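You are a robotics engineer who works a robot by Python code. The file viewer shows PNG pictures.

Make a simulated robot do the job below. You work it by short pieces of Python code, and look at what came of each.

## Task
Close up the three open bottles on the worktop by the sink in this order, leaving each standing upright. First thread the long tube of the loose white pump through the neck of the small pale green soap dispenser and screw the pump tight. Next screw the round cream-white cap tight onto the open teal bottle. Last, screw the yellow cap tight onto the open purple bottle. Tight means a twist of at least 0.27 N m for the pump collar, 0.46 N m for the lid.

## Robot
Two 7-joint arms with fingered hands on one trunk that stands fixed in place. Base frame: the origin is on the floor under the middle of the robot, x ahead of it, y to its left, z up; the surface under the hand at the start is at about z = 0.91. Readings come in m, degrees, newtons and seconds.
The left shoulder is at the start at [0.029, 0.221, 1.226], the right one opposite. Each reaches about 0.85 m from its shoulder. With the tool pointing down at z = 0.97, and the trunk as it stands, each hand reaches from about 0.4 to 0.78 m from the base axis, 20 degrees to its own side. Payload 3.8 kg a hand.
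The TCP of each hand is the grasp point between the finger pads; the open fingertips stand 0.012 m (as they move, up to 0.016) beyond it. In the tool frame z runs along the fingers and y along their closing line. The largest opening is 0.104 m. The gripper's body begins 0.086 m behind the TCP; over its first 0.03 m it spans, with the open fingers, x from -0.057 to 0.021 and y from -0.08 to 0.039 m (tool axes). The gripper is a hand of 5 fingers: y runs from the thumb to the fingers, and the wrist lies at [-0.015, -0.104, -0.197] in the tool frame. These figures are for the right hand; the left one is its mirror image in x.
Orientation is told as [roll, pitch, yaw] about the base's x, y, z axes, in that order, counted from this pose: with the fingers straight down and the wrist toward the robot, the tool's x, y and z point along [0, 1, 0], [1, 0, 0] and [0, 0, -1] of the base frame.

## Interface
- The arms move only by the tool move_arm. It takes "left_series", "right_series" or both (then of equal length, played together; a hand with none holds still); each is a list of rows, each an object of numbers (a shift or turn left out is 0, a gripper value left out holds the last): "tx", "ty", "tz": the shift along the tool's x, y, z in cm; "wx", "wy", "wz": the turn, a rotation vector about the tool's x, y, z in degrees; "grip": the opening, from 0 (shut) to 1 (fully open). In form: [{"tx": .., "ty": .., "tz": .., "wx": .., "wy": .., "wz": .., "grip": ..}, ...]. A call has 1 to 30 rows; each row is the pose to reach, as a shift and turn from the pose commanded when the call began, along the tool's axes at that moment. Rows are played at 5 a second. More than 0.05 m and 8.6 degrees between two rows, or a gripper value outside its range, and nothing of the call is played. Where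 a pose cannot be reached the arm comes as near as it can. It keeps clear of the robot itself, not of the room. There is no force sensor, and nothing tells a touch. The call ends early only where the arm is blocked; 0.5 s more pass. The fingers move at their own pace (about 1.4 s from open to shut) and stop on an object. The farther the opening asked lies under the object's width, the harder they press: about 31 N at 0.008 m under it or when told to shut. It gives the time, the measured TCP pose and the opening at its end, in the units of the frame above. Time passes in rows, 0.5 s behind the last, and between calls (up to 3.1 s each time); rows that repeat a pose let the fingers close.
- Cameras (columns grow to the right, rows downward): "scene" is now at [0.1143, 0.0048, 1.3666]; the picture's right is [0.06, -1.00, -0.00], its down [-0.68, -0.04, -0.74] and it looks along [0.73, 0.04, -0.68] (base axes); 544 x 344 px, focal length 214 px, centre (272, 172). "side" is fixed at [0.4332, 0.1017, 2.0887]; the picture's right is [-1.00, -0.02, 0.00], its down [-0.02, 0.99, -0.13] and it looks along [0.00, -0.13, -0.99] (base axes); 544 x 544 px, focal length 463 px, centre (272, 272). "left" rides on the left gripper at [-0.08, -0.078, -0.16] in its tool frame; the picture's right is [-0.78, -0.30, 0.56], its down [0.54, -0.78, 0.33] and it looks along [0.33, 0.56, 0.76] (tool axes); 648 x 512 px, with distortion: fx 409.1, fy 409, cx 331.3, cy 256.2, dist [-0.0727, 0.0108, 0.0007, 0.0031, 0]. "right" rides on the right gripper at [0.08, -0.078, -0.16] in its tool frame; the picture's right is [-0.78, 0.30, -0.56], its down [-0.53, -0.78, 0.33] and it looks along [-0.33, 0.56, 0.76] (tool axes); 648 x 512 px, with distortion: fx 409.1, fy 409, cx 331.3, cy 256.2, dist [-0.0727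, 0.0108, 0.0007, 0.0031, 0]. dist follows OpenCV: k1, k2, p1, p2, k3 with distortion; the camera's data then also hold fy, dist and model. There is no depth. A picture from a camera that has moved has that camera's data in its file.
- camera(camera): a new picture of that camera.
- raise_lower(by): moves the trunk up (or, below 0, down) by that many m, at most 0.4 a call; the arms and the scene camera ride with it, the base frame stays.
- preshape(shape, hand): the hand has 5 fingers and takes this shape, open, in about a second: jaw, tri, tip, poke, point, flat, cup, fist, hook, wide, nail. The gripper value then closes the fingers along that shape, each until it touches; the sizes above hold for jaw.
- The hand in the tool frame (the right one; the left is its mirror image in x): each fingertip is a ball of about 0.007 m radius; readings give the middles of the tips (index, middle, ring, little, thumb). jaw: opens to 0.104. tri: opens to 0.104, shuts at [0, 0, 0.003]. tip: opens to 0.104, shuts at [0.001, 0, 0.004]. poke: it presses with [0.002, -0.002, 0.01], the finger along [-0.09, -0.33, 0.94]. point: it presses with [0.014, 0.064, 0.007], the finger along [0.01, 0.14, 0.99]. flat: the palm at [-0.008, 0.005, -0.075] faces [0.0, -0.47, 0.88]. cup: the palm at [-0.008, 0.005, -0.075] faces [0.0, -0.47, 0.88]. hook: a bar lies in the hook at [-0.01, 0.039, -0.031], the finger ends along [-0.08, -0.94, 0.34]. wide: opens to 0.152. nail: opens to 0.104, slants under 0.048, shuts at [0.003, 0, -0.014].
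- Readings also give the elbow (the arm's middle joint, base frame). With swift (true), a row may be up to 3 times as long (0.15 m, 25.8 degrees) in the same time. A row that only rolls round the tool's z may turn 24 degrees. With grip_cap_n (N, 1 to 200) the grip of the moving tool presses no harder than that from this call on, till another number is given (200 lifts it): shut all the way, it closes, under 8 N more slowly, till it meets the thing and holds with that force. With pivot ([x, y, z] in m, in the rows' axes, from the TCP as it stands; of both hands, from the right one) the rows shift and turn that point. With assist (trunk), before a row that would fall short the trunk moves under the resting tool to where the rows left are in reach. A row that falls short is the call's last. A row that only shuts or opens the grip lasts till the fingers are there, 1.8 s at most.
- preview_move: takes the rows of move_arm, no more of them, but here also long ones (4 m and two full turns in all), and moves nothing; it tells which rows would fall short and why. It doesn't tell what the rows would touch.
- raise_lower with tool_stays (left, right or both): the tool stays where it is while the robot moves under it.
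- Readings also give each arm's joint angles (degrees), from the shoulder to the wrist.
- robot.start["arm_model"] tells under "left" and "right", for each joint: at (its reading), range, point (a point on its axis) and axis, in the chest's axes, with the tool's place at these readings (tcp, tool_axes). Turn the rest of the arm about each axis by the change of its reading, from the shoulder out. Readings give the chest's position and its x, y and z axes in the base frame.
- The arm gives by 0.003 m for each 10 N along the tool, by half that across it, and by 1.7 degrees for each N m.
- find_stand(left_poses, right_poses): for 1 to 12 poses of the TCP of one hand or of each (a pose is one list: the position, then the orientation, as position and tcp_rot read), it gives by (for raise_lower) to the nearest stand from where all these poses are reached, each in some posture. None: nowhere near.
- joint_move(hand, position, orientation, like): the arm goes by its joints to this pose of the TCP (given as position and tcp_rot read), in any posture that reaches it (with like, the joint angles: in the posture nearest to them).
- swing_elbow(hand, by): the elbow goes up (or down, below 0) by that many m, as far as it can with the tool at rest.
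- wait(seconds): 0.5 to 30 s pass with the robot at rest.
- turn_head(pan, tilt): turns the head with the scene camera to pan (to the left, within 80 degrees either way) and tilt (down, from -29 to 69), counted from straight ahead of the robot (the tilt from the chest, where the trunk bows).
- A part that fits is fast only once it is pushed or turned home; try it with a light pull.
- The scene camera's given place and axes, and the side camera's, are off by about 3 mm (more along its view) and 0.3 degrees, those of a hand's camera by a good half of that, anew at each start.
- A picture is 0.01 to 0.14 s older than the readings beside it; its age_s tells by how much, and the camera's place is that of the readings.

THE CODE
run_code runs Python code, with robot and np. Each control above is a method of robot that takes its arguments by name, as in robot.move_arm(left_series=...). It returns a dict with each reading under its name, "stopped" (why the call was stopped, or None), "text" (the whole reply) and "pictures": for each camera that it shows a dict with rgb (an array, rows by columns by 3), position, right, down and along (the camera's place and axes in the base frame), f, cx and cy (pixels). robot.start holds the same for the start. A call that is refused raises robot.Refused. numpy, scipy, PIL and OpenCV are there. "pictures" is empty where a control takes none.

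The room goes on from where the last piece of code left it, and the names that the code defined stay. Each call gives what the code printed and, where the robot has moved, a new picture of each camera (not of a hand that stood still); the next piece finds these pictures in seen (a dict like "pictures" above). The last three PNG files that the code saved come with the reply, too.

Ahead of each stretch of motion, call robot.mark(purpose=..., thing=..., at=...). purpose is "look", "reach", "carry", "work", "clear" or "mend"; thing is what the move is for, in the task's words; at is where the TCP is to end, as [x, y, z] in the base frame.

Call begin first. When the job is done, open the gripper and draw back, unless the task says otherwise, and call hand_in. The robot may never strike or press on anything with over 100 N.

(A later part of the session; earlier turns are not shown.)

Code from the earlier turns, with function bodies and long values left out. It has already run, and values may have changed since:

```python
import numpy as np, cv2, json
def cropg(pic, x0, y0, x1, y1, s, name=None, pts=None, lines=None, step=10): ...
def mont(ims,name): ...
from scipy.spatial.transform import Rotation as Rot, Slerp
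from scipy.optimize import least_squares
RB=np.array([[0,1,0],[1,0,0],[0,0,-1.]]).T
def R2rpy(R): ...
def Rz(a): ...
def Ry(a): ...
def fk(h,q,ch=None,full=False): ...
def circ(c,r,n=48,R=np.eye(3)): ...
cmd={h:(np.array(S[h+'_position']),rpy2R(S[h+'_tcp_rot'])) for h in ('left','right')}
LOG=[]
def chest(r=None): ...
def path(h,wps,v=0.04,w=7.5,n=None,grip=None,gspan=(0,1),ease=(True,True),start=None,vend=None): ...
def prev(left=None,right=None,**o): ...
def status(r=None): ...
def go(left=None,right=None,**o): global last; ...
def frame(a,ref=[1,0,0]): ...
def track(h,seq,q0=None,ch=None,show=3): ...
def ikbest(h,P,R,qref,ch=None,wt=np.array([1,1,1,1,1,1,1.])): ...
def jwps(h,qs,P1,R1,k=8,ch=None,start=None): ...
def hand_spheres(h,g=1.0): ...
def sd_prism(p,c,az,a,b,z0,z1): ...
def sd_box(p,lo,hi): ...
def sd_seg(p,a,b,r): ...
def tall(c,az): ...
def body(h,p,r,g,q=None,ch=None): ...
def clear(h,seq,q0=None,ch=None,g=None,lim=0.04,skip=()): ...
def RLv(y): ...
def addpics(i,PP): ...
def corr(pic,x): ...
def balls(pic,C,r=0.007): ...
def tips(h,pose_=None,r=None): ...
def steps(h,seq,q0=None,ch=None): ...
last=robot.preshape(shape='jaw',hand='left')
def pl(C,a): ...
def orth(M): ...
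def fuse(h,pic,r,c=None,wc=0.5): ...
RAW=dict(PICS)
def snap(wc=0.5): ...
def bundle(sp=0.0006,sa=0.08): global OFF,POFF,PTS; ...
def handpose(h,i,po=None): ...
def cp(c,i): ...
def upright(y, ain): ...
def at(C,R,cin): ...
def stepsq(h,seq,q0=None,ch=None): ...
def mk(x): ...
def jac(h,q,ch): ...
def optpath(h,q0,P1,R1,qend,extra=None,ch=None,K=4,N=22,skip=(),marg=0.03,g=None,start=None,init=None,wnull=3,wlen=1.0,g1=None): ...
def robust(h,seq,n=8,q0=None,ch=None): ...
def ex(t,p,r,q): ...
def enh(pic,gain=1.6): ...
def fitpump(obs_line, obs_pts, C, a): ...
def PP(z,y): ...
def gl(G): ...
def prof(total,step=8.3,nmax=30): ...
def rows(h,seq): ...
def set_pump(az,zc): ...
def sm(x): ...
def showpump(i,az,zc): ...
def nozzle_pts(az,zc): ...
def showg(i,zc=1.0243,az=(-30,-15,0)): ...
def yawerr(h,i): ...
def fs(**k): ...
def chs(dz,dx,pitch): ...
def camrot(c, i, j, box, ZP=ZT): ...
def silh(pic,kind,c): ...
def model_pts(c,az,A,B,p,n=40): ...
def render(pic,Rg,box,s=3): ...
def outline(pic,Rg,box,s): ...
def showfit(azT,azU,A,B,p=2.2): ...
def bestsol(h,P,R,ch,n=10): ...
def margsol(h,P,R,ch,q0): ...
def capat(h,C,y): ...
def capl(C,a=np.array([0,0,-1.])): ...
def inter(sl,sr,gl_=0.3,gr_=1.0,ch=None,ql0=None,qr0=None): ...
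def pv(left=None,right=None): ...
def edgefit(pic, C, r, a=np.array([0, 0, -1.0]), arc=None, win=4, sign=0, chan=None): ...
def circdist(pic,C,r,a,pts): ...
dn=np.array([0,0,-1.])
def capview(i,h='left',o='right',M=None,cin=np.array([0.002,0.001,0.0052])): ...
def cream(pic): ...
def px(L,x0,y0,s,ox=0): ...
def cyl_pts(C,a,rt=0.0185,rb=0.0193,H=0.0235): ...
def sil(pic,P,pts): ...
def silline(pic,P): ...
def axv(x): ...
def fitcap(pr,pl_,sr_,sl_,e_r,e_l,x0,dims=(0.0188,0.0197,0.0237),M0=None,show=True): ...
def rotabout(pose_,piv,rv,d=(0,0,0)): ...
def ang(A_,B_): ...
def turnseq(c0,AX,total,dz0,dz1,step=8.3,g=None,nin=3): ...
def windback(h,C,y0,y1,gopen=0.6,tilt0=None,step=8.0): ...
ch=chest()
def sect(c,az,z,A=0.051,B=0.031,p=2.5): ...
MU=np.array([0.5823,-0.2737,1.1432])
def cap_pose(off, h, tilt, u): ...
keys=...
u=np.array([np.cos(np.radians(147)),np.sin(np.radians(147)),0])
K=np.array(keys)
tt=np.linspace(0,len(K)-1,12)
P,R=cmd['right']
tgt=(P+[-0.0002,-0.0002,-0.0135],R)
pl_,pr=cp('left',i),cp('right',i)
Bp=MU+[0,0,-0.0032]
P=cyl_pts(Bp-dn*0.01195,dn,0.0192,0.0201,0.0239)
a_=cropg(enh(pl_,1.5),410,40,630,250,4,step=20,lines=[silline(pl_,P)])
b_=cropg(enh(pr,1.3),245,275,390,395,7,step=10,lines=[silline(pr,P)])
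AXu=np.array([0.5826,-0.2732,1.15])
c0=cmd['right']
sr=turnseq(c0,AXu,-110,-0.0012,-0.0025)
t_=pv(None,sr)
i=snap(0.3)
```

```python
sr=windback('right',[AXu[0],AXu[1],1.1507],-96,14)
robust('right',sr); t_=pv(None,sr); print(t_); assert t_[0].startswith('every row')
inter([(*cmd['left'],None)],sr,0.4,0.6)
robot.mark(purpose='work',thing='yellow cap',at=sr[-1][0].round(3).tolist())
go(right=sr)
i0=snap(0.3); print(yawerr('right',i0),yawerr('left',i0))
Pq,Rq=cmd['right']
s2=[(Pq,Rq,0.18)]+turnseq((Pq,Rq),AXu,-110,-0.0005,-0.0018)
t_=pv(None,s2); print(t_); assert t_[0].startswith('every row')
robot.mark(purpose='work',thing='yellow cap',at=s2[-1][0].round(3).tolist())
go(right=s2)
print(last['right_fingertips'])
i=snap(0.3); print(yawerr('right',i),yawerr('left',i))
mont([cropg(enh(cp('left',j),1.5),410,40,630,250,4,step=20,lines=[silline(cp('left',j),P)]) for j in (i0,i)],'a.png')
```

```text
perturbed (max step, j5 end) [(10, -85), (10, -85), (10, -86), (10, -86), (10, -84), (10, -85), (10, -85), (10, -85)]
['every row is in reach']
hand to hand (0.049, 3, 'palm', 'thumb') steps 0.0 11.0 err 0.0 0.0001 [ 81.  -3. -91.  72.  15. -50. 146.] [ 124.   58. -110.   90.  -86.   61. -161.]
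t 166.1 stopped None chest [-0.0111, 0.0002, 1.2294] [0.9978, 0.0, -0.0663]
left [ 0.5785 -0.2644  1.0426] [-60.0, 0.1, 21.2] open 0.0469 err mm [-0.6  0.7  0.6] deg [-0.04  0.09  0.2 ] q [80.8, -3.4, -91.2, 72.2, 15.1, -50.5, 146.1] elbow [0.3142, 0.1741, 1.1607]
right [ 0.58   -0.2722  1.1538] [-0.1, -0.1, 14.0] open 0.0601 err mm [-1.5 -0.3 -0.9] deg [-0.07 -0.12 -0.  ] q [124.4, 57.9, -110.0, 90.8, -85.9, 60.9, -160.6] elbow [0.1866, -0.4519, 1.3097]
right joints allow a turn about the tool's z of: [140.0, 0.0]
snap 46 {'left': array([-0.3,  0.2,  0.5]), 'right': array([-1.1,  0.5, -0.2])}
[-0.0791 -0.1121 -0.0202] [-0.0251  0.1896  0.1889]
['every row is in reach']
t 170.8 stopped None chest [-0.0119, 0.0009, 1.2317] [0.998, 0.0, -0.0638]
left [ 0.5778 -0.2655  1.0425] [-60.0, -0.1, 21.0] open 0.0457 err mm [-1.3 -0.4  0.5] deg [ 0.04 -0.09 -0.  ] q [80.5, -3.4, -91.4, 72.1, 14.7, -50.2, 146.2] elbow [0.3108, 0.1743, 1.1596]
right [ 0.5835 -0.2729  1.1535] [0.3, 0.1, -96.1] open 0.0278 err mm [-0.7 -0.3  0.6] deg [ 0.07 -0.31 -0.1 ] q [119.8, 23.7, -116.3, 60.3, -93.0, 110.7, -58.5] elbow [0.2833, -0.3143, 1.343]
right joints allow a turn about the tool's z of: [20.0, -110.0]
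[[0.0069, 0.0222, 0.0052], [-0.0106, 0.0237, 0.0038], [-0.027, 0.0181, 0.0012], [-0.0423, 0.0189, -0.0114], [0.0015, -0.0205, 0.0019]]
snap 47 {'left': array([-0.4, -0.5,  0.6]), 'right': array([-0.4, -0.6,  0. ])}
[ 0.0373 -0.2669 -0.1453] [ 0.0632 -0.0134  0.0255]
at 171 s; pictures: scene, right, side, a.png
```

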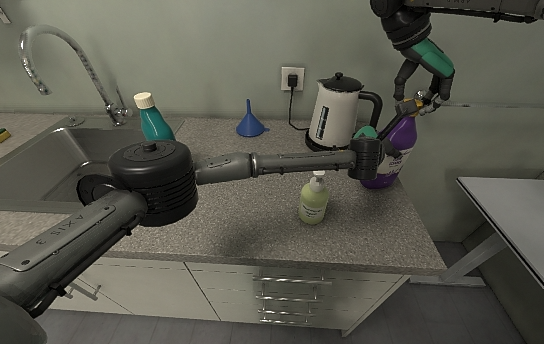

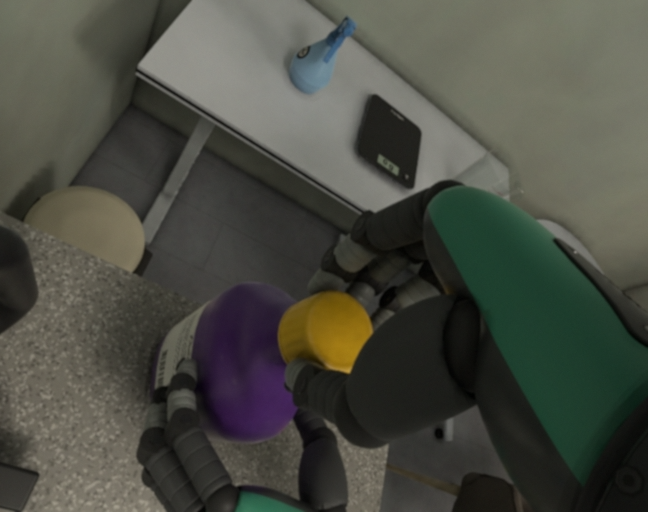

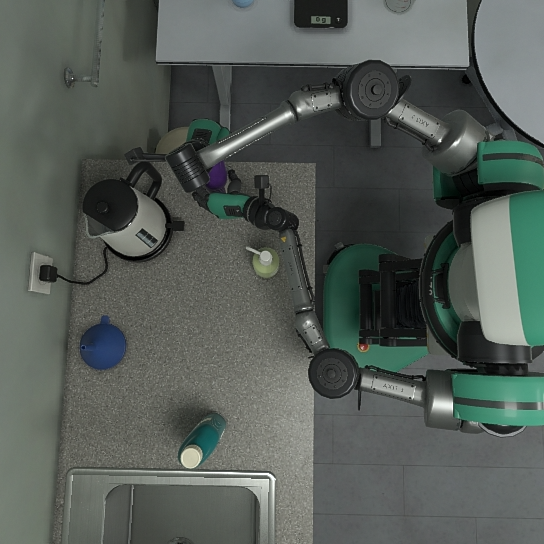

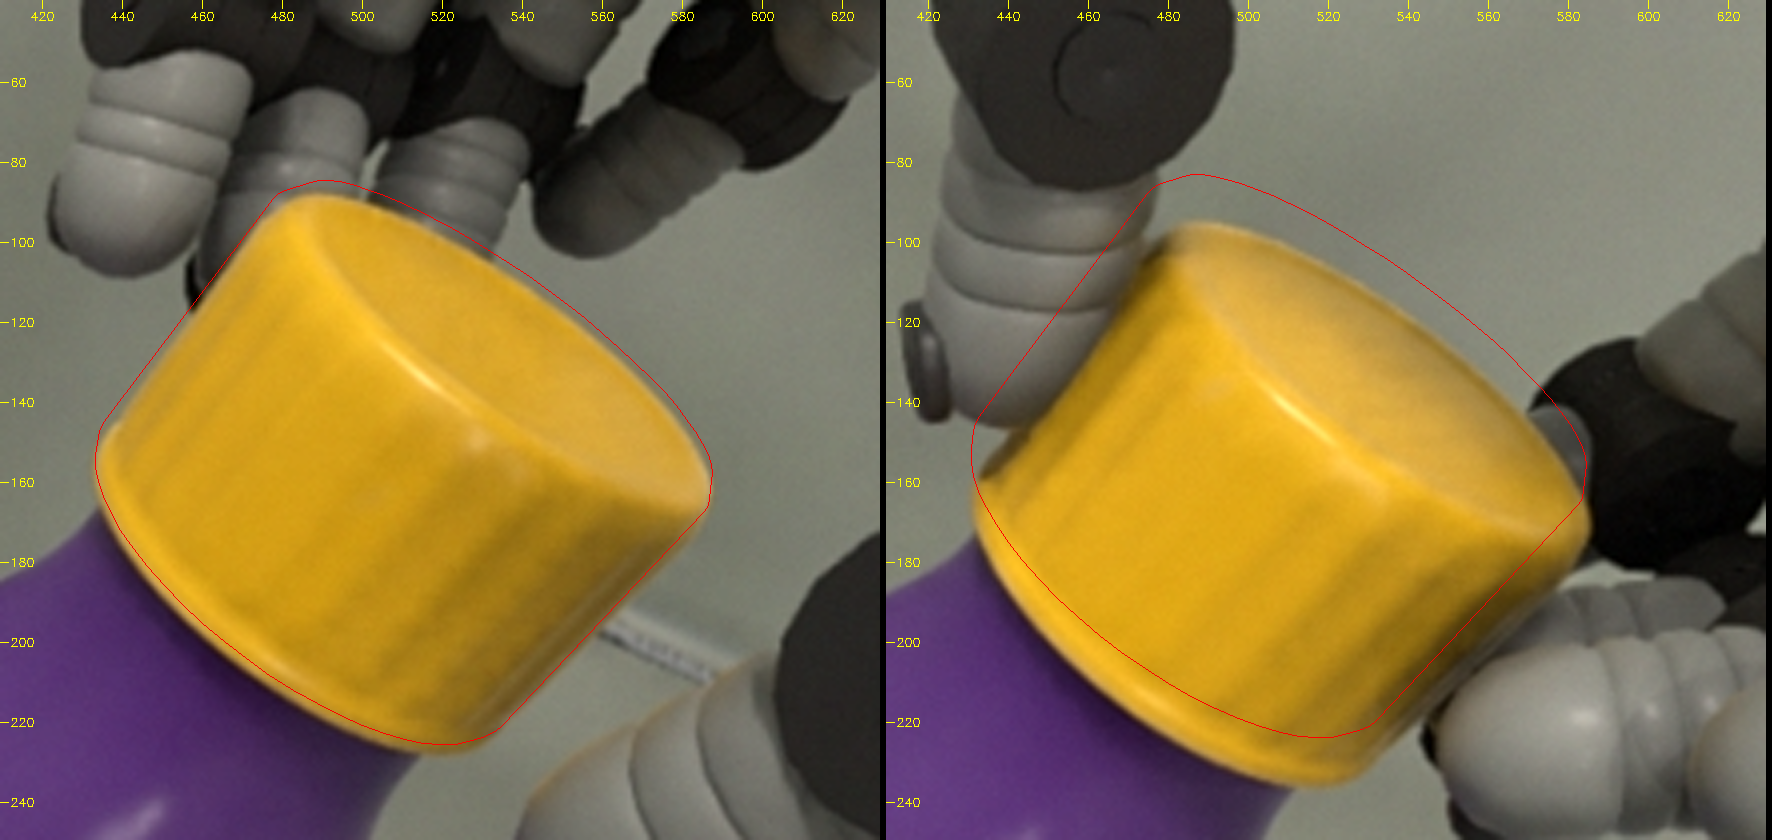

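```python
sr=windback('right',[AXu[0],AXu[1],1.1495],-96,14)
t_=pv(None,sr); print(t_); assert t_[0].startswith('every row')
robot.mark(purpose='work',thing='yellow cap',at=sr[-1][0].round(3).tolist())
go(right=sr)
i0=snap(0.3); print(yawerr('right',i0),yawerr('left',i0))
Pq,Rq=cmd['right']; Pl_,Rl_=cmd['left']
s2=[(Pq,Rq,0.0)]+turnseq((Pq,Rq),AXu,-55,-0.0003,-0.0008,step=7)
robot.mark(purpose='work',thing='yellow cap',at=s2[-1][0].round(3).tolist())
go(right=s2,left=[(Pl_,Rl_,0.28)])
print(last['right_fingertips'])
i=snap(0.3); print(yawerr('right',i),yawerr('left',i))
BOXL=[(0,0,120,330),(240,430,480,512),(500,370,648,512),(110,0,400,180)]
camrot('left',i0,i,BOXL)
mont([cropg(enh(RAW[('left',j)],1.5),190,40,630,500,2,step=50) for j in (i0,i)],'a.png')
```

```text
['every row is in reach']
t 175.7 stopped None chest [-0.0111, -0.0002, 1.2292] [0.9979, 0.0, -0.0654]
left [ 0.5801 -0.2646  1.0431] [-59.8, 0.1, 21.2] open 0.0458 err mm [1.  0.5 1.1] deg [0.15 0.17 0.2 ] q [80.7, -3.5, -91.3, 72.0, 15.0, -50.4, 146.1] elbow [0.3104, 0.174, 1.157]
right [ 0.5806 -0.2709  1.1527] [0.0, -0.2, 14.2] open 0.0611 err mm [-0.9  1.  -0.8] deg [ 0.05 -0.19  0.2 ] q [123.2, 58.1, -108.8, 90.7, -86.3, 60.8, -160.9] elbow [0.1879, -0.4562, 1.3065]
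right joints allow a turn about the tool's z of: [140.0, 0.0]
snap 48 {'left': array([ 0. , -0.4,  0.3]), 'right': array([-0.6,  0.7, -0.7])}
[ 0.0866 -0.1867  0.1537] [0.1385 0.1698 0.2019]
t 179.4 stopped None chest [-0.0111, -0.001, 1.229] [0.9978, 0.0, -0.0657]
left [ 0.5778 -0.2666  1.0436] [-60.0, 0.0, 20.2] open 0.0455 err mm [-1.3 -1.5  1.6] deg [ 0.   0.  -0.8] q [80.8, -3.3, -91.2, 72.2, 15.3, -49.4, 145.5] elbow [0.3098, 0.174, 1.1624]
right [ 0.5808 -0.2717  1.1524] [0.2, -0.2, -40.3] open 0.0251 err mm [-2.2 -0.2 -0.3] deg [ 0.02 -0.28  0.7 ] q [128.7, 44.3, -117.2, 90.7, -102.6, 83.0, -96.7] elbow [0.2213, -0.4065, 1.3468]
left joints allow a turn about the tool's z of: [60.0, -80.0]
right joints allow a turn about the tool's z of: [80.0, -60.0]
[[0.0079, 0.0189, 0.0046], [-0.0109, 0.0249, 0.0042], [-0.0281, 0.0157, 0.0002], [-0.0434, 0.0175, -0.0117], [-0.0046, -0.0213, 0.002]]
snap 49 {'left': array([-1. , -1.3,  0.9]), 'right': array([-1.1,  0.5, -0.3])}
[-0.0037 -0.2987  0.6671] [-0.0404  0.0728 -0.8345]
left 271 rms 2.74 turn (base xyz, deg) [-0.19 -0.16 -1.  ] shift mm [-1.2  0.8  0.5]
at 179 s; pictures: scene, right, side, a.png
```

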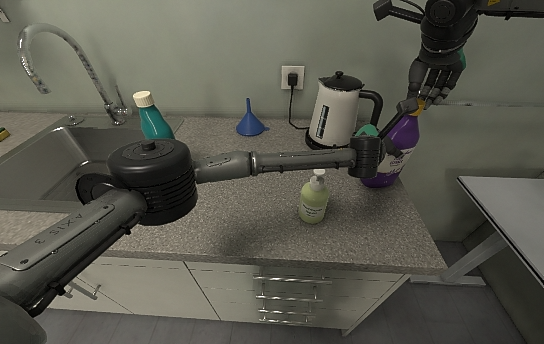

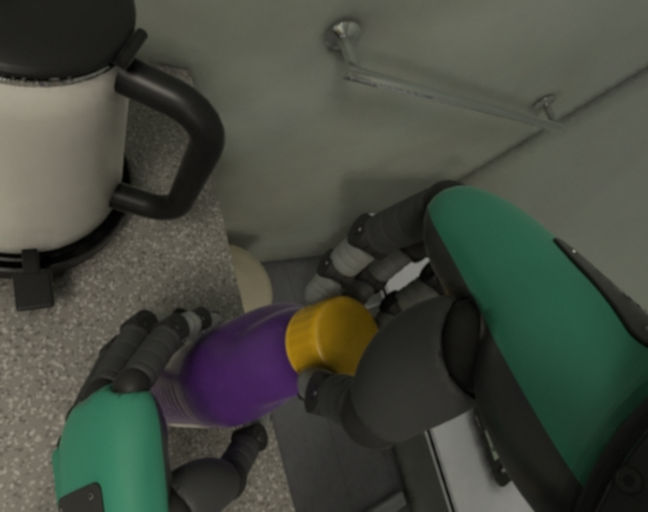

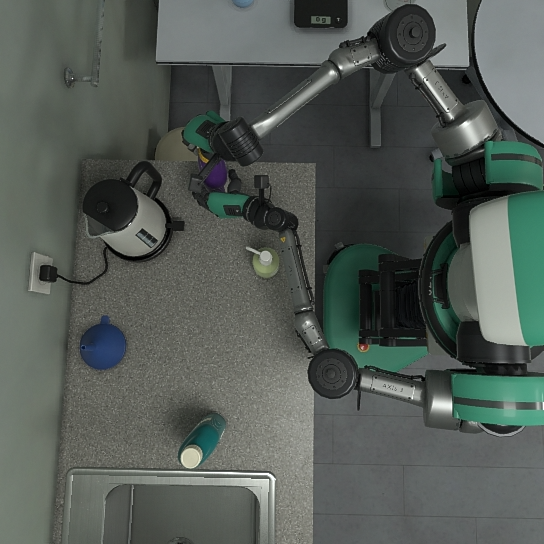

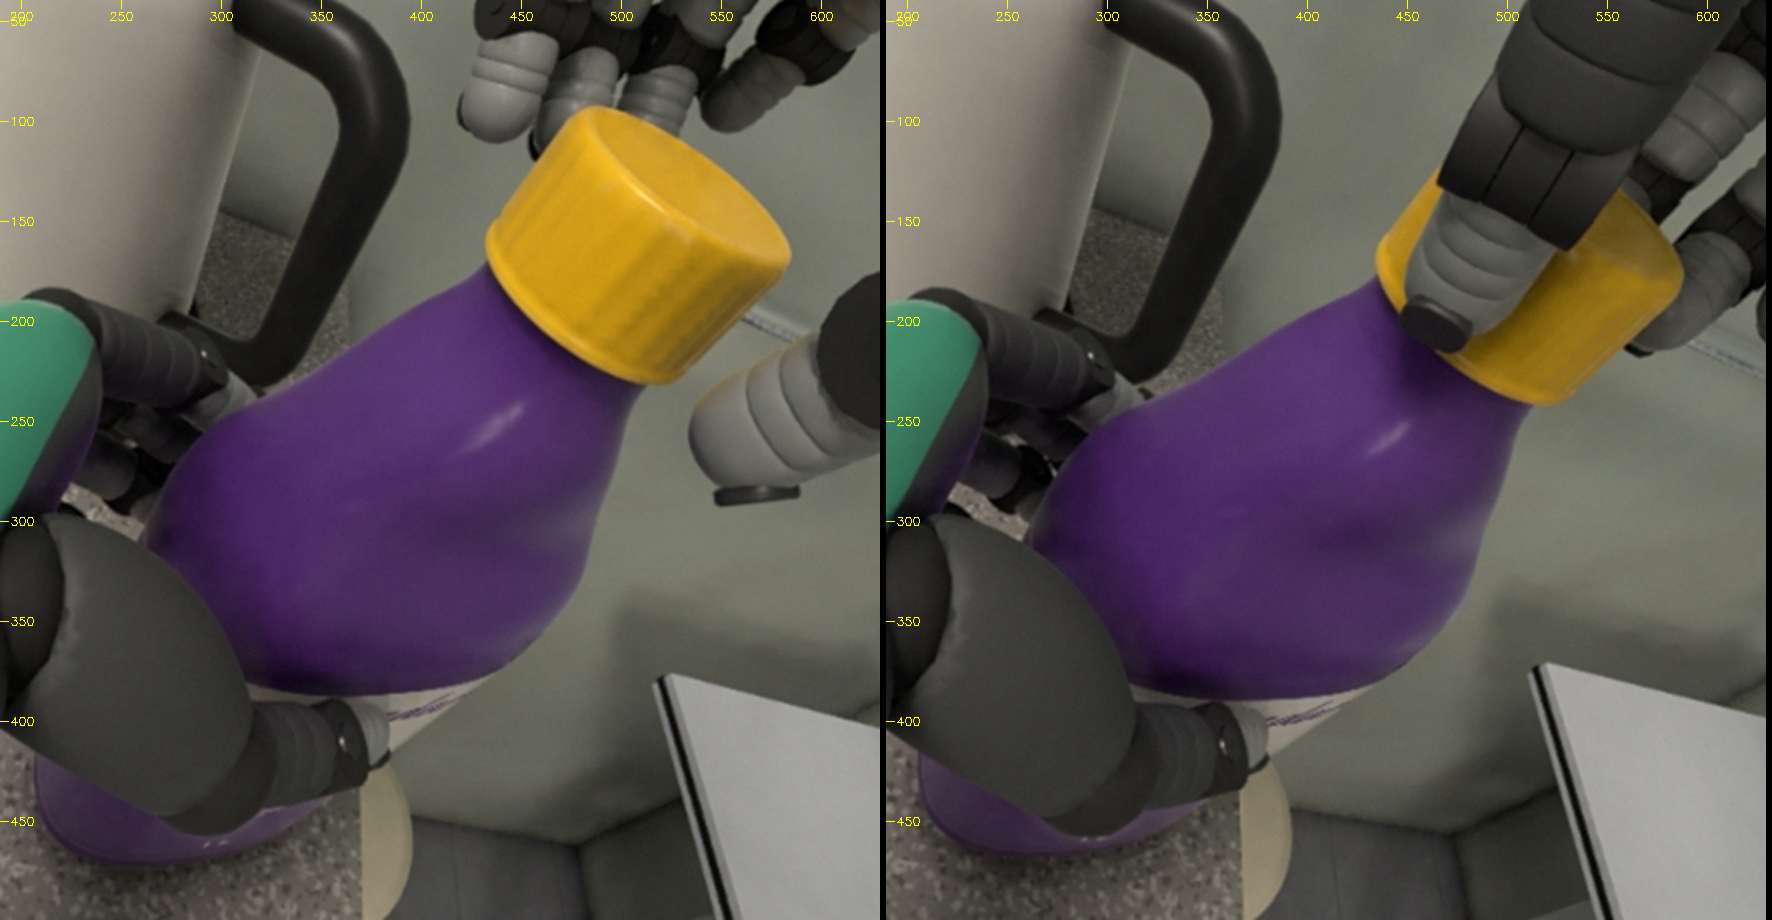

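```python
pl_,pr=cp('left',i),cp('right',i)
Pp,Rp=handpose('right',i)
P=cyl_pts(np.r_[MU[:2],1.149],dn,0.0192,0.0201,0.0239)
a_=cropg(enh(pl_,1.5),410,60,630,270,4,step=20,lines=[silline(pl_,P)])
b_=cropg(enh(pr,1.6),255,275,400,395,7,step=10,lines=[silline(pr,P)])
mont([a_,b_],'a.png')
print(Rp.T@(np.r_[MU[:2],1.149]-Pp))
for r in LOG[-8:]: print(r['time'],r['right_tcp_rot'],r['left_tcp_rot'],r['right_joint angles'],r['left_joint angles'])
# yaw error from the joint readings
for k in (-6,-5,-4,-3,-2,-1):
    r=LOG[k]; o_=[]
    for h in ('right','left'):
        chk=(np.array(r['chest position']),np.array(r['chest axes']).T) if 'chest position' in r else ch
        try: p,R=fk(h,np.array(r[h+'_joint angles']),chest(r))
        except Exception as e: p,R=fk(h,np.array(r[h+'_joint angles']),ch)
        o_.append(R2rpy(R).round(2))
    print(r['time'],o_)
```

```text
[-0.0018  0.0021  0.0034]
153.0 [-0.1, 0.0, 13.8] [-60.0, 0.1, 21.1] [123.6, 57.7, -104.5, 89.4, -85.9, 65.8, -161.3] [80.7, -3.4, -91.3, 72.2, 15.0, -50.3, 146.2]
155.9 [0.7, -0.4, 14.2] [-60.0, 0.1, 21.2] [121.7, 58.3, -104.3, 90.0, -86.3, 63.8, -161.2] [80.7, -3.4, -91.3, 72.1, 15.0, -50.4, 146.2]
157.3 [0.7, -0.5, 14.2] [-60.0, 0.1, 21.2] [120.7, 59.0, -104.6, 91.1, -87.3, 62.4, -160.7] [80.7, -3.4, -91.3, 72.2, 15.0, -50.4, 146.2]
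160.9 [1.1, -0.5, -95.7] [-60.0, 0.1, 21.1] [121.0, 23.0, -117.7, 60.3, -92.4, 109.9, -58.6] [80.7, -3.4, -91.3, 72.2, 15.1, -50.4, 146.1]
166.1 [-0.1, -0.1, 14.0] [-60.0, 0.1, 21.2] [124.4, 57.9, -110.0, 90.8, -85.9, 60.9, -160.6] [80.8, -3.4, -91.2, 72.2, 15.1, -50.5, 146.1]
170.8 [0.3, 0.1, -96.1] [-60.0, -0.1, 21.0] [119.8, 23.7, -116.3, 60.3, -93.0, 110.7, -58.5] [80.5, -3.4, -91.4, 72.1, 14.7, -50.2, 146.2]
175.7 [0.0, -0.2, 14.2] [-59.8, 0.1, 21.2] [123.2, 58.1, -108.8, 90.7, -86.3, 60.8, -160.9] [80.7, -3.5, -91.3, 72.0, 15.0, -50.4, 146.1]
179.4 [0.2, -0.2, -40.3] [-60.0, 0.0, 20.2] [128.7, 44.3, -117.2, 90.7, -102.6, 83.0, -96.7] [80.8, -3.3, -91.2, 72.2, 15.3, -49.4, 145.5]
157.3 [array([ 0.68, -0.62, 14.23]), array([-59.91,   0.06,  21.15])]
160.9 [array([  1.08,  -0.42, -95.64]), array([-59.85,   0.1 ,  21.11])]
166.1 [array([-0.17, -0.03, 13.94]), array([-59.9 ,   0.08,  21.23])]
170.8 [array([  0.25,   0.09, -96.17]), array([-59.9 ,  -0.16,  21.02])]
175.7 [array([-0.02, -0.29, 14.21]), array([-59.83,  -0.02,  21.2 ])]
179.4 [array([  0.2 ,  -0.1 , -40.27]), array([-60.01,  -0.04,  20.13])]
at 179 s; pictures: a.png
```

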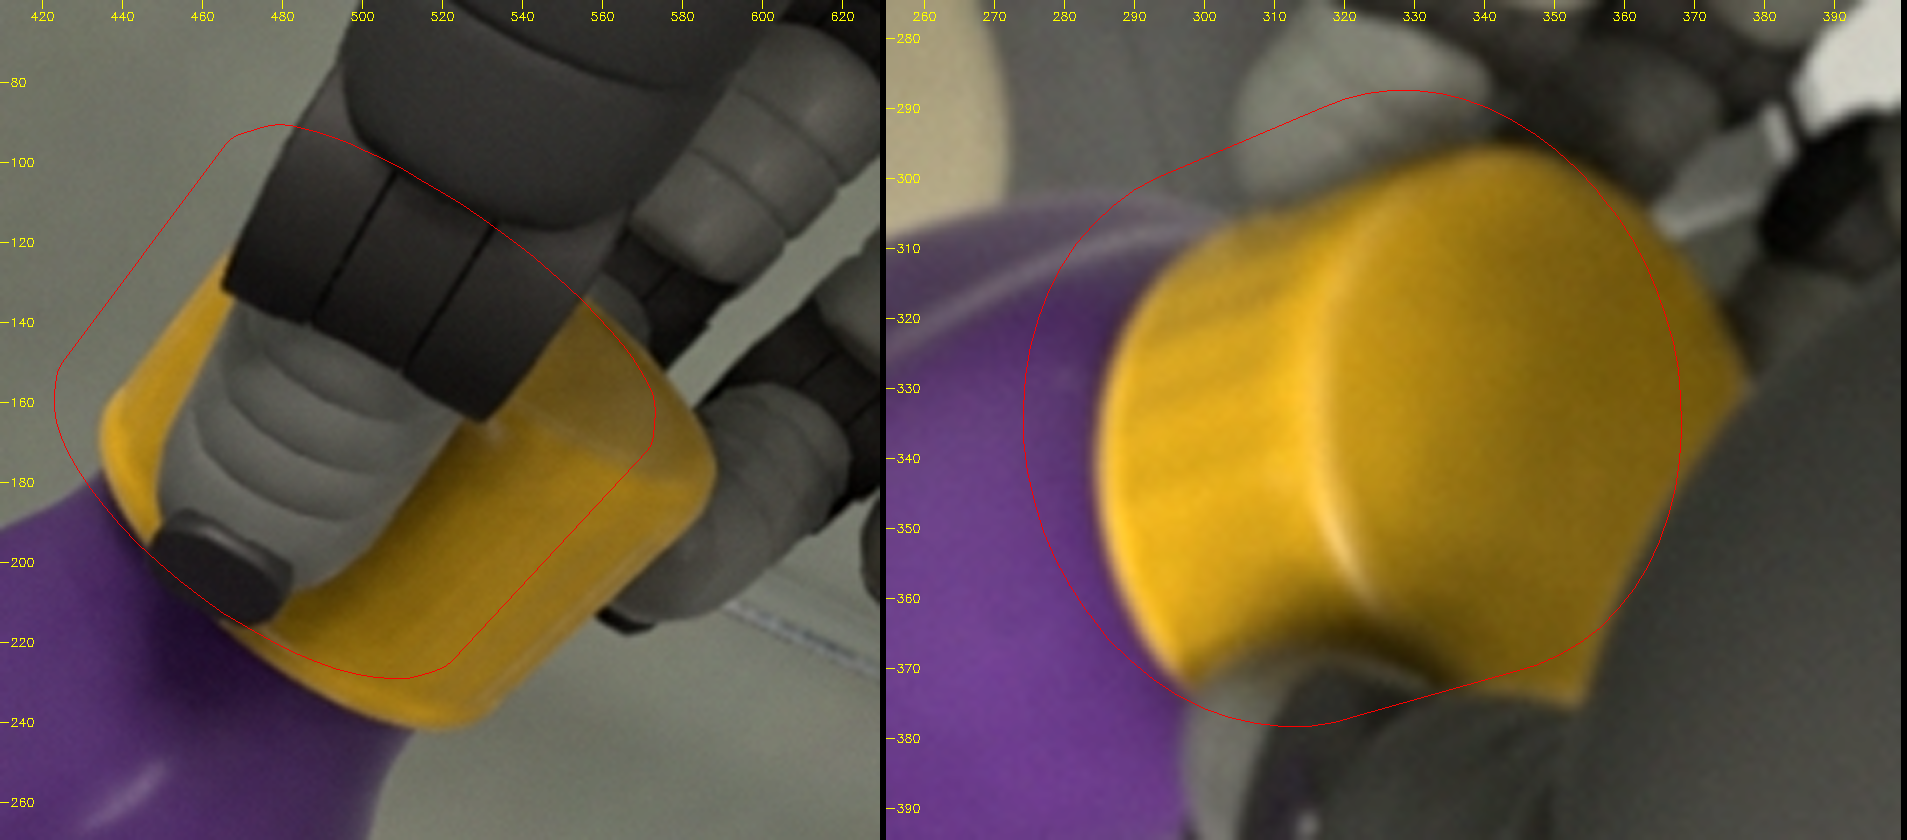

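```python
c0=cmd['right']; Ccap=np.r_[AXu[:2]+[-0.0032,-0.0037],1.15]
fr=prof(-20,5); s2=[(*rotabout(c0,Ccap,np.radians(-20*f)*np.array([0,0,1.]),np.array([0.0025,0.0029,-0.0002])*min(1,1.5*f)),None) for f in fr]
robot.mark(purpose='work',thing='yellow cap',at=s2[-1][0].round(3).tolist())
go(right=s2)
print(last['right_fingertips'])
i=snap(0.3); print(yawerr('right',i),yawerr('left',i))
camrot('left',i0,i,BOXL)
pl_,pr=cp('left',i),cp('right',i)
a_=cropg(enh(pl_,1.5),410,60,630,270,4,step=20,lines=[silline(pl_,P)])
b_=cropg(enh(pr,1.6),255,275,400,395,7,step=10,lines=[silline(pr,P)])
mont([a_,b_],'a.png')
```

```text
t 181.2 stopped None chest [-0.0124, 0.0008, 1.2296] [0.9979, 0.0, -0.0651]
left [ 0.576  -0.2636  1.0449] [-60.1, -0.6, 20.8] open 0.0452 err mm [-3.1  1.5  2.9] deg [ 0.12 -0.6  -0.2 ] q [80.8, -2.8, -91.3, 73.2, 14.4, -50.5, 146.2] elbow [0.3103, 0.1786, 1.1591]
right [ 0.5869 -0.2726  1.1536] [0.4, -0.4, -61.2] open 0.0061 err mm [-0.2 -2.4  1.1] deg [-0.16 -0.54 -0.2 ] q [126.4, 35.9, -117.6, 81.2, -100.2, 93.6, -80.7] elbow [0.2497, -0.37, 1.3496]
right joints allow a turn about the tool's z of: [60.0, -80.0]
[[0.0058, 0.0062, 0.003], [-0.0101, 0.0096, 0.0028], [-0.0267, 0.0079, -0.0017], [-0.0433, 0.0058, -0.0124], [0.0144, 0.0074, -0.0064]]
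snap 50 {'left': array([-1.8,  1.2,  2.2]), 'right': array([-0.1, -1.9,  0.7])}
[-0.1682 -0.5494 -0.1926] [ 0.1208 -0.5635 -0.2044]
left 286 rms 12.45 turn (base xyz, deg) [ 0.07 -0.67 -0.35] shift mm [-4.8  1.6  1.5]
at 181 s; pictures: scene, right, left, side, a.png
```

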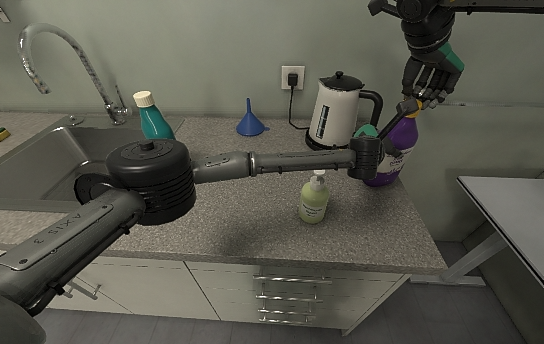

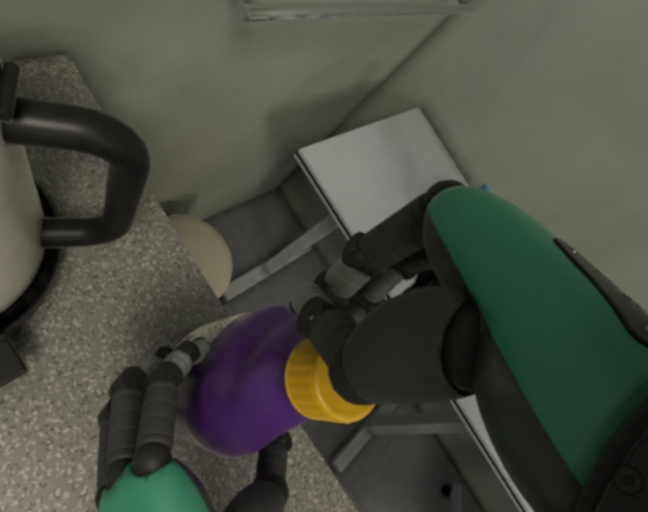

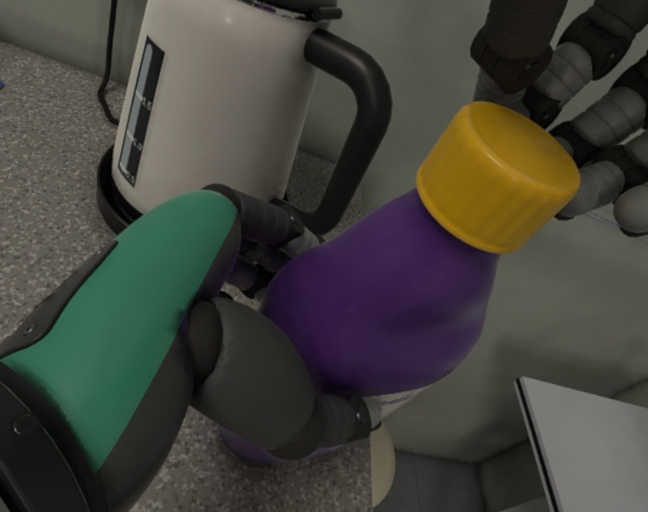

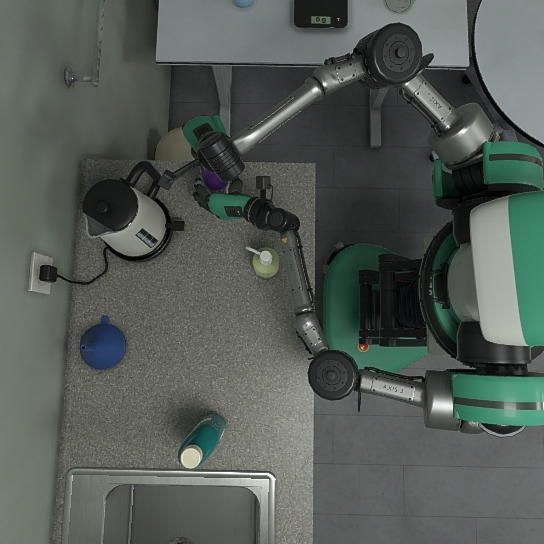

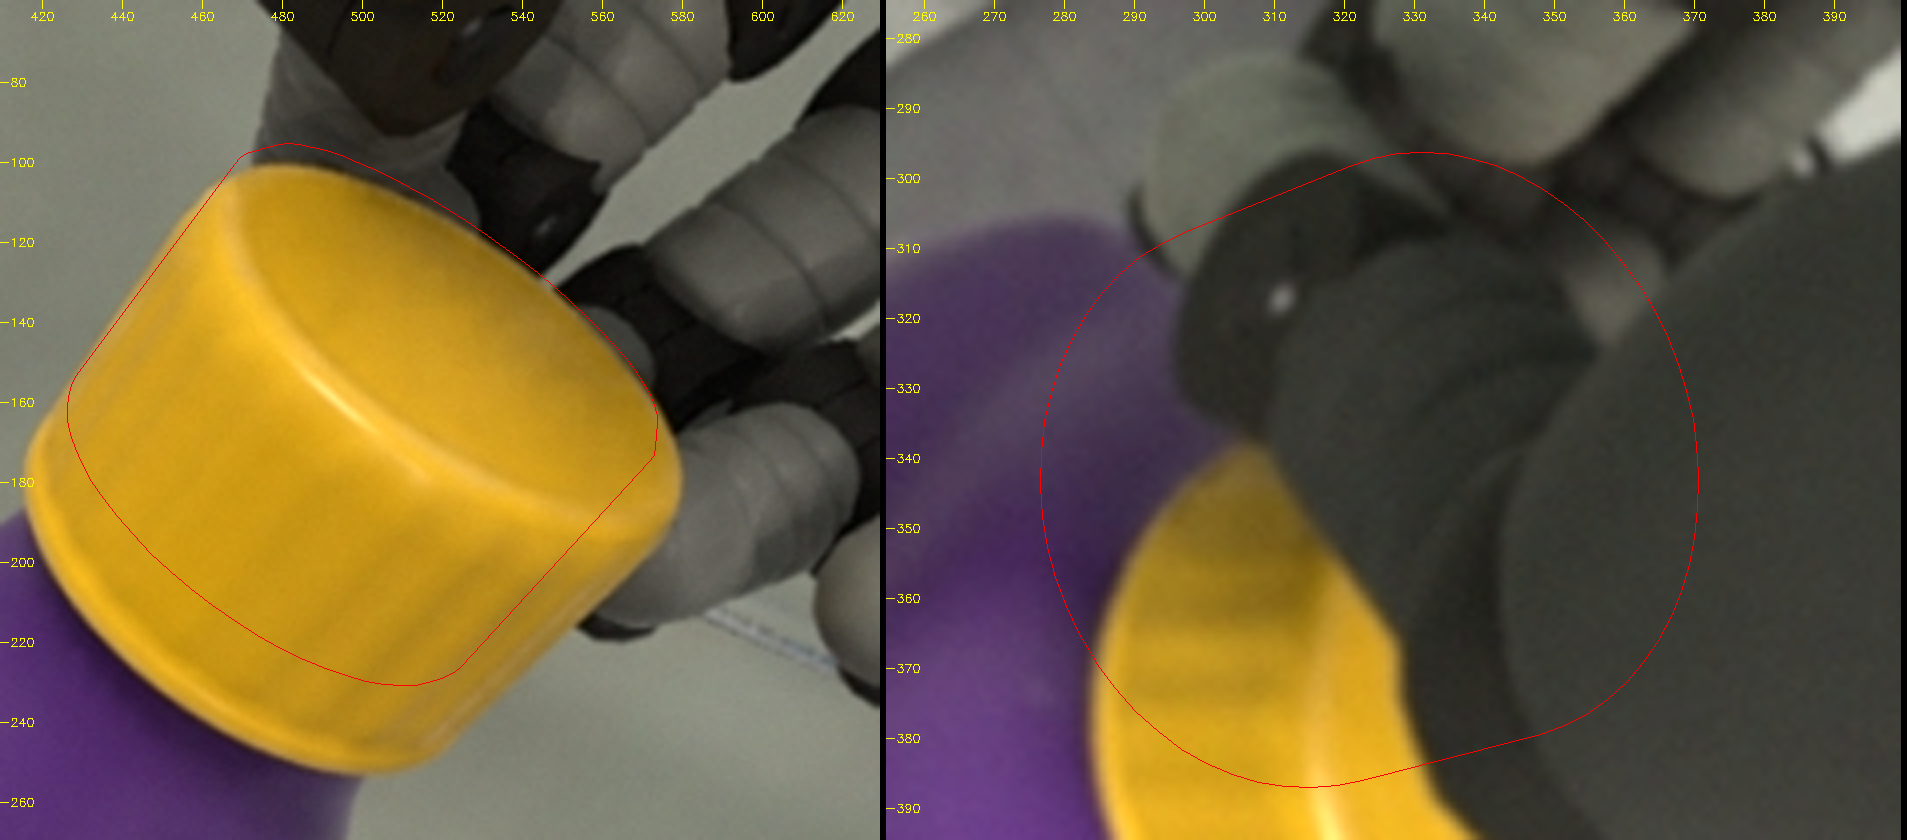

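```python
sh=px([(290,163),(225,175),(165,240),(100,335),(45,420),(24,475),(50,560),(130,660),(230,730),(330,768),(420,765),(470,722),(560,635),(660,540),(682,480),(660,410),(590,325),(480,240),(380,185)],410,60,4)
sc=px([(1235,445),(1165,500),(1115,575),(1092,680),(1095,770),(1112,832)],255,275,7,886)
full=cropg(enh(pr,1.6),270,330,390,440,7,'b.png',step=10)
def f(x):
    Pc=cyl_pts(x[:3],axv(x[3:5]),0.0192,0.0201,0.0239); return np.r_[sil(pl_,Pc,sh),sil(pr,Pc,sc)]
s=least_squares(f,np.r_[0.57,-0.265,1.149,0,0],x_scale=[1e-3]*3+[.05]*2); Cy,ay=s.x[:3],axv(s.x[3:5]); print(Cy.round(4),ay.round(3),np.degrees(np.arccos(-ay[2])),s.fun.round(1))
Pp,Rp=handpose('right',i); print('cap in tool',Rp.T@(Cy-Pp)); print('base centre',(Cy+ay*0.239).round(4))
Fb=frame(ay,[1,0,0.]); 
def sect_t(C,a,az,d):
    k=np.cross(dn,a); Rw=Rot.from_rotvec(k).as_matrix(); return (sect([0,0],az,0.0))@Rw.T+C+a*d
L=[sect_t(Cy,ay,-73,d) for d in (0.234,0.149,0.094)]+[silline(pl_,cyl_pts(Cy,ay,0.0192,0.0201,0.0239))]
mont([cropg(enh(pl_,1.6),190,80,600,490,2,lines=L,step=50),cropg(enh(cp('scene',i),1.6),345,80,445,200,7,lines=L[:3],step=20)],'a.png')
print(last['left_fingertips'])
```

```text
[ 0.5682 -0.2664  1.1508] [ 0.068 -0.051 -0.996] 4.875008757116333 [-0.   0.   0.3 -0.4 -1.7 -0.1 -0.2  0.2  0.   0.2  0.  -1.9 -1.   0.3
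  0.4  0.1 -0.1 -0.4  0.2 -0.9 -0.4  0.2 -0.   0.1  0. ]
cap in tool [-0.0137 -0.014   0.0022]
base centre [ 0.5845 -0.2785  0.9127]
[[-0.0057, 0.0318, 0.0036], [0.0105, 0.0337, 0.0035], [0.0285, 0.0334, -0.0003], [0.0442, 0.0299, -0.0124], [0.0023, -0.0367, 0.0024]]
at 181 s; pictures: b.png, a.png
```

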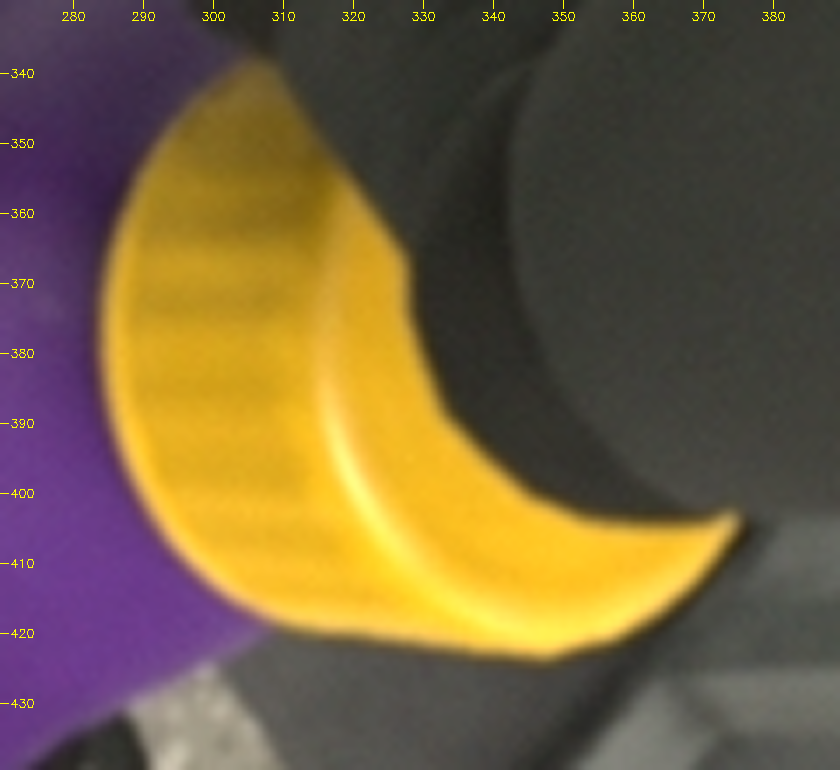

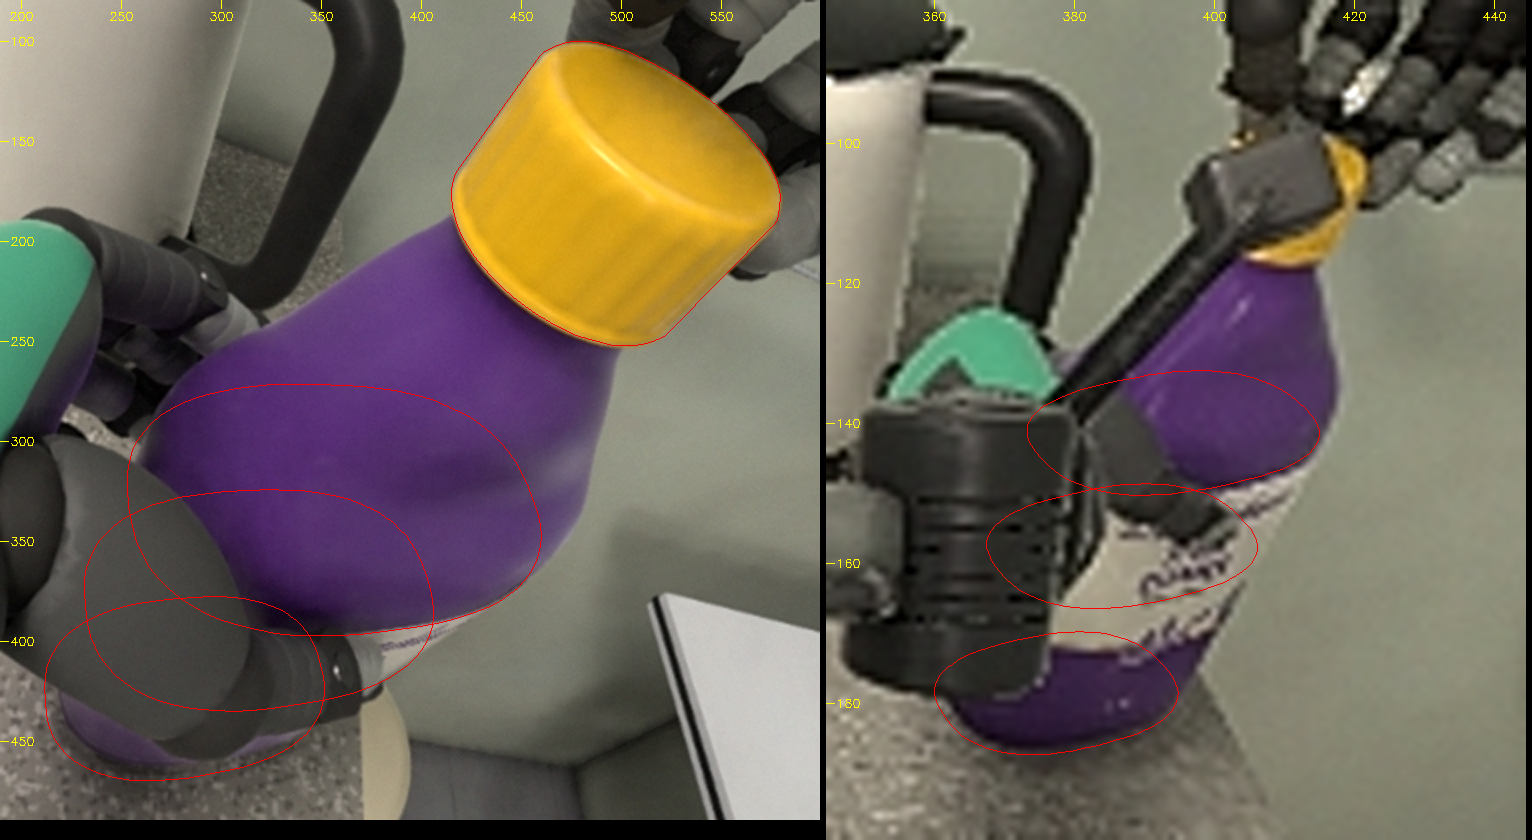

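```python
P0r,R0r=cmd['right']
top=at([MU[0],MU[1],1.182],Rz(-35)@RB,np.array([0.001,0.0008,0.004]))
wA=(P0r+[0.010,-0.0055,0.001],R0r); wB=(P0r+[0.0155,-0.0085,0.012],R0r); wC=(P0r+[0.011,-0.006,0.031],Rz(5)@R0r)
s1=path('right',[wA,wB,wC],v=0.007,ease=(True,False))
s2=path('right',[top],v=0.008,w=6,start=wC,ease=(False,True),n=6)
s2=[(p,r,g) for (p,r,_),g in zip(s2,(0.15,0.3,0.45,0.6,0.62,0.62))]
print(len(s1),len(s2)); t_=pv(None,s1+s2); print(t_); assert t_[0].startswith('every row')
robot.mark(purpose='mend',thing='yellow cap',at=top[0].round(3).tolist())
go(right=s1+s2)
print(last['right_fingertips'],last['left_fingertips'])
i=snap(0.3); print(yawerr('right',i),yawerr('left',i))
pl_,pr=cp('left',i),cp('right',i)
a_=cropg(enh(pl_,1.5),410,60,630,270,4,step=20,lines=[silline(pl_,P)])
b_=cropg(enh(pr,1.4),235,285,380,415,7,step=10,lines=[silline(pr,P)])
mont([a_,b_],'a.png')
```

```text
8 6
['every row is in reach']
t 184.5 stopped None chest [-0.0113, -0.001, 1.2284] [0.9978, -0.0001, -0.0656]
left [ 0.5792 -0.2659  1.0418] [-59.9, 0.2, 21.2] open 0.0452 err mm [ 0.1 -0.8 -0.2] deg [0.02 0.22 0.2 ] q [80.7, -3.5, -91.2, 72.0, 15.2, -50.4, 145.9] elbow [0.3092, 0.173, 1.1602]
right [ 0.5801 -0.2734  1.1858] [0.0, -0.1, -35.1] open 0.0625 err mm [-1.   0.7 -0.2] deg [-0.06 -0.08 -0.1 ] q [131.1, 45.6, -115.3, 89.6, -100.5, 83.0, -104.7] elbow [0.2144, -0.41, 1.351]
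right joints allow a turn about the tool's z of: [80.0, -50.0]
[[0.006, 0.039, 0.0043], [-0.0109, 0.0393, 0.0043], [-0.028, 0.0403, 0.001], [-0.0413, 0.0387, -0.0119], [-0.0004, -0.0393, 0.0029]] [[-0.0066, 0.0339, 0.004], [0.0121, 0.0337, 0.0039], [0.0268, 0.0335, 0.0001], [0.0442, 0.0299, -0.0124], [-0.002, -0.0352, 0.0032]]
snap 51 {'left': array([ 0.2, -1.1, -0.1]), 'right': array([-0.2,  0.2, -0.2])}
[ 0.009  -0.1115 -0.1245] [0.0471 0.2691 0.2016]
at 185 s; pictures: scene, right, side, a.png
```

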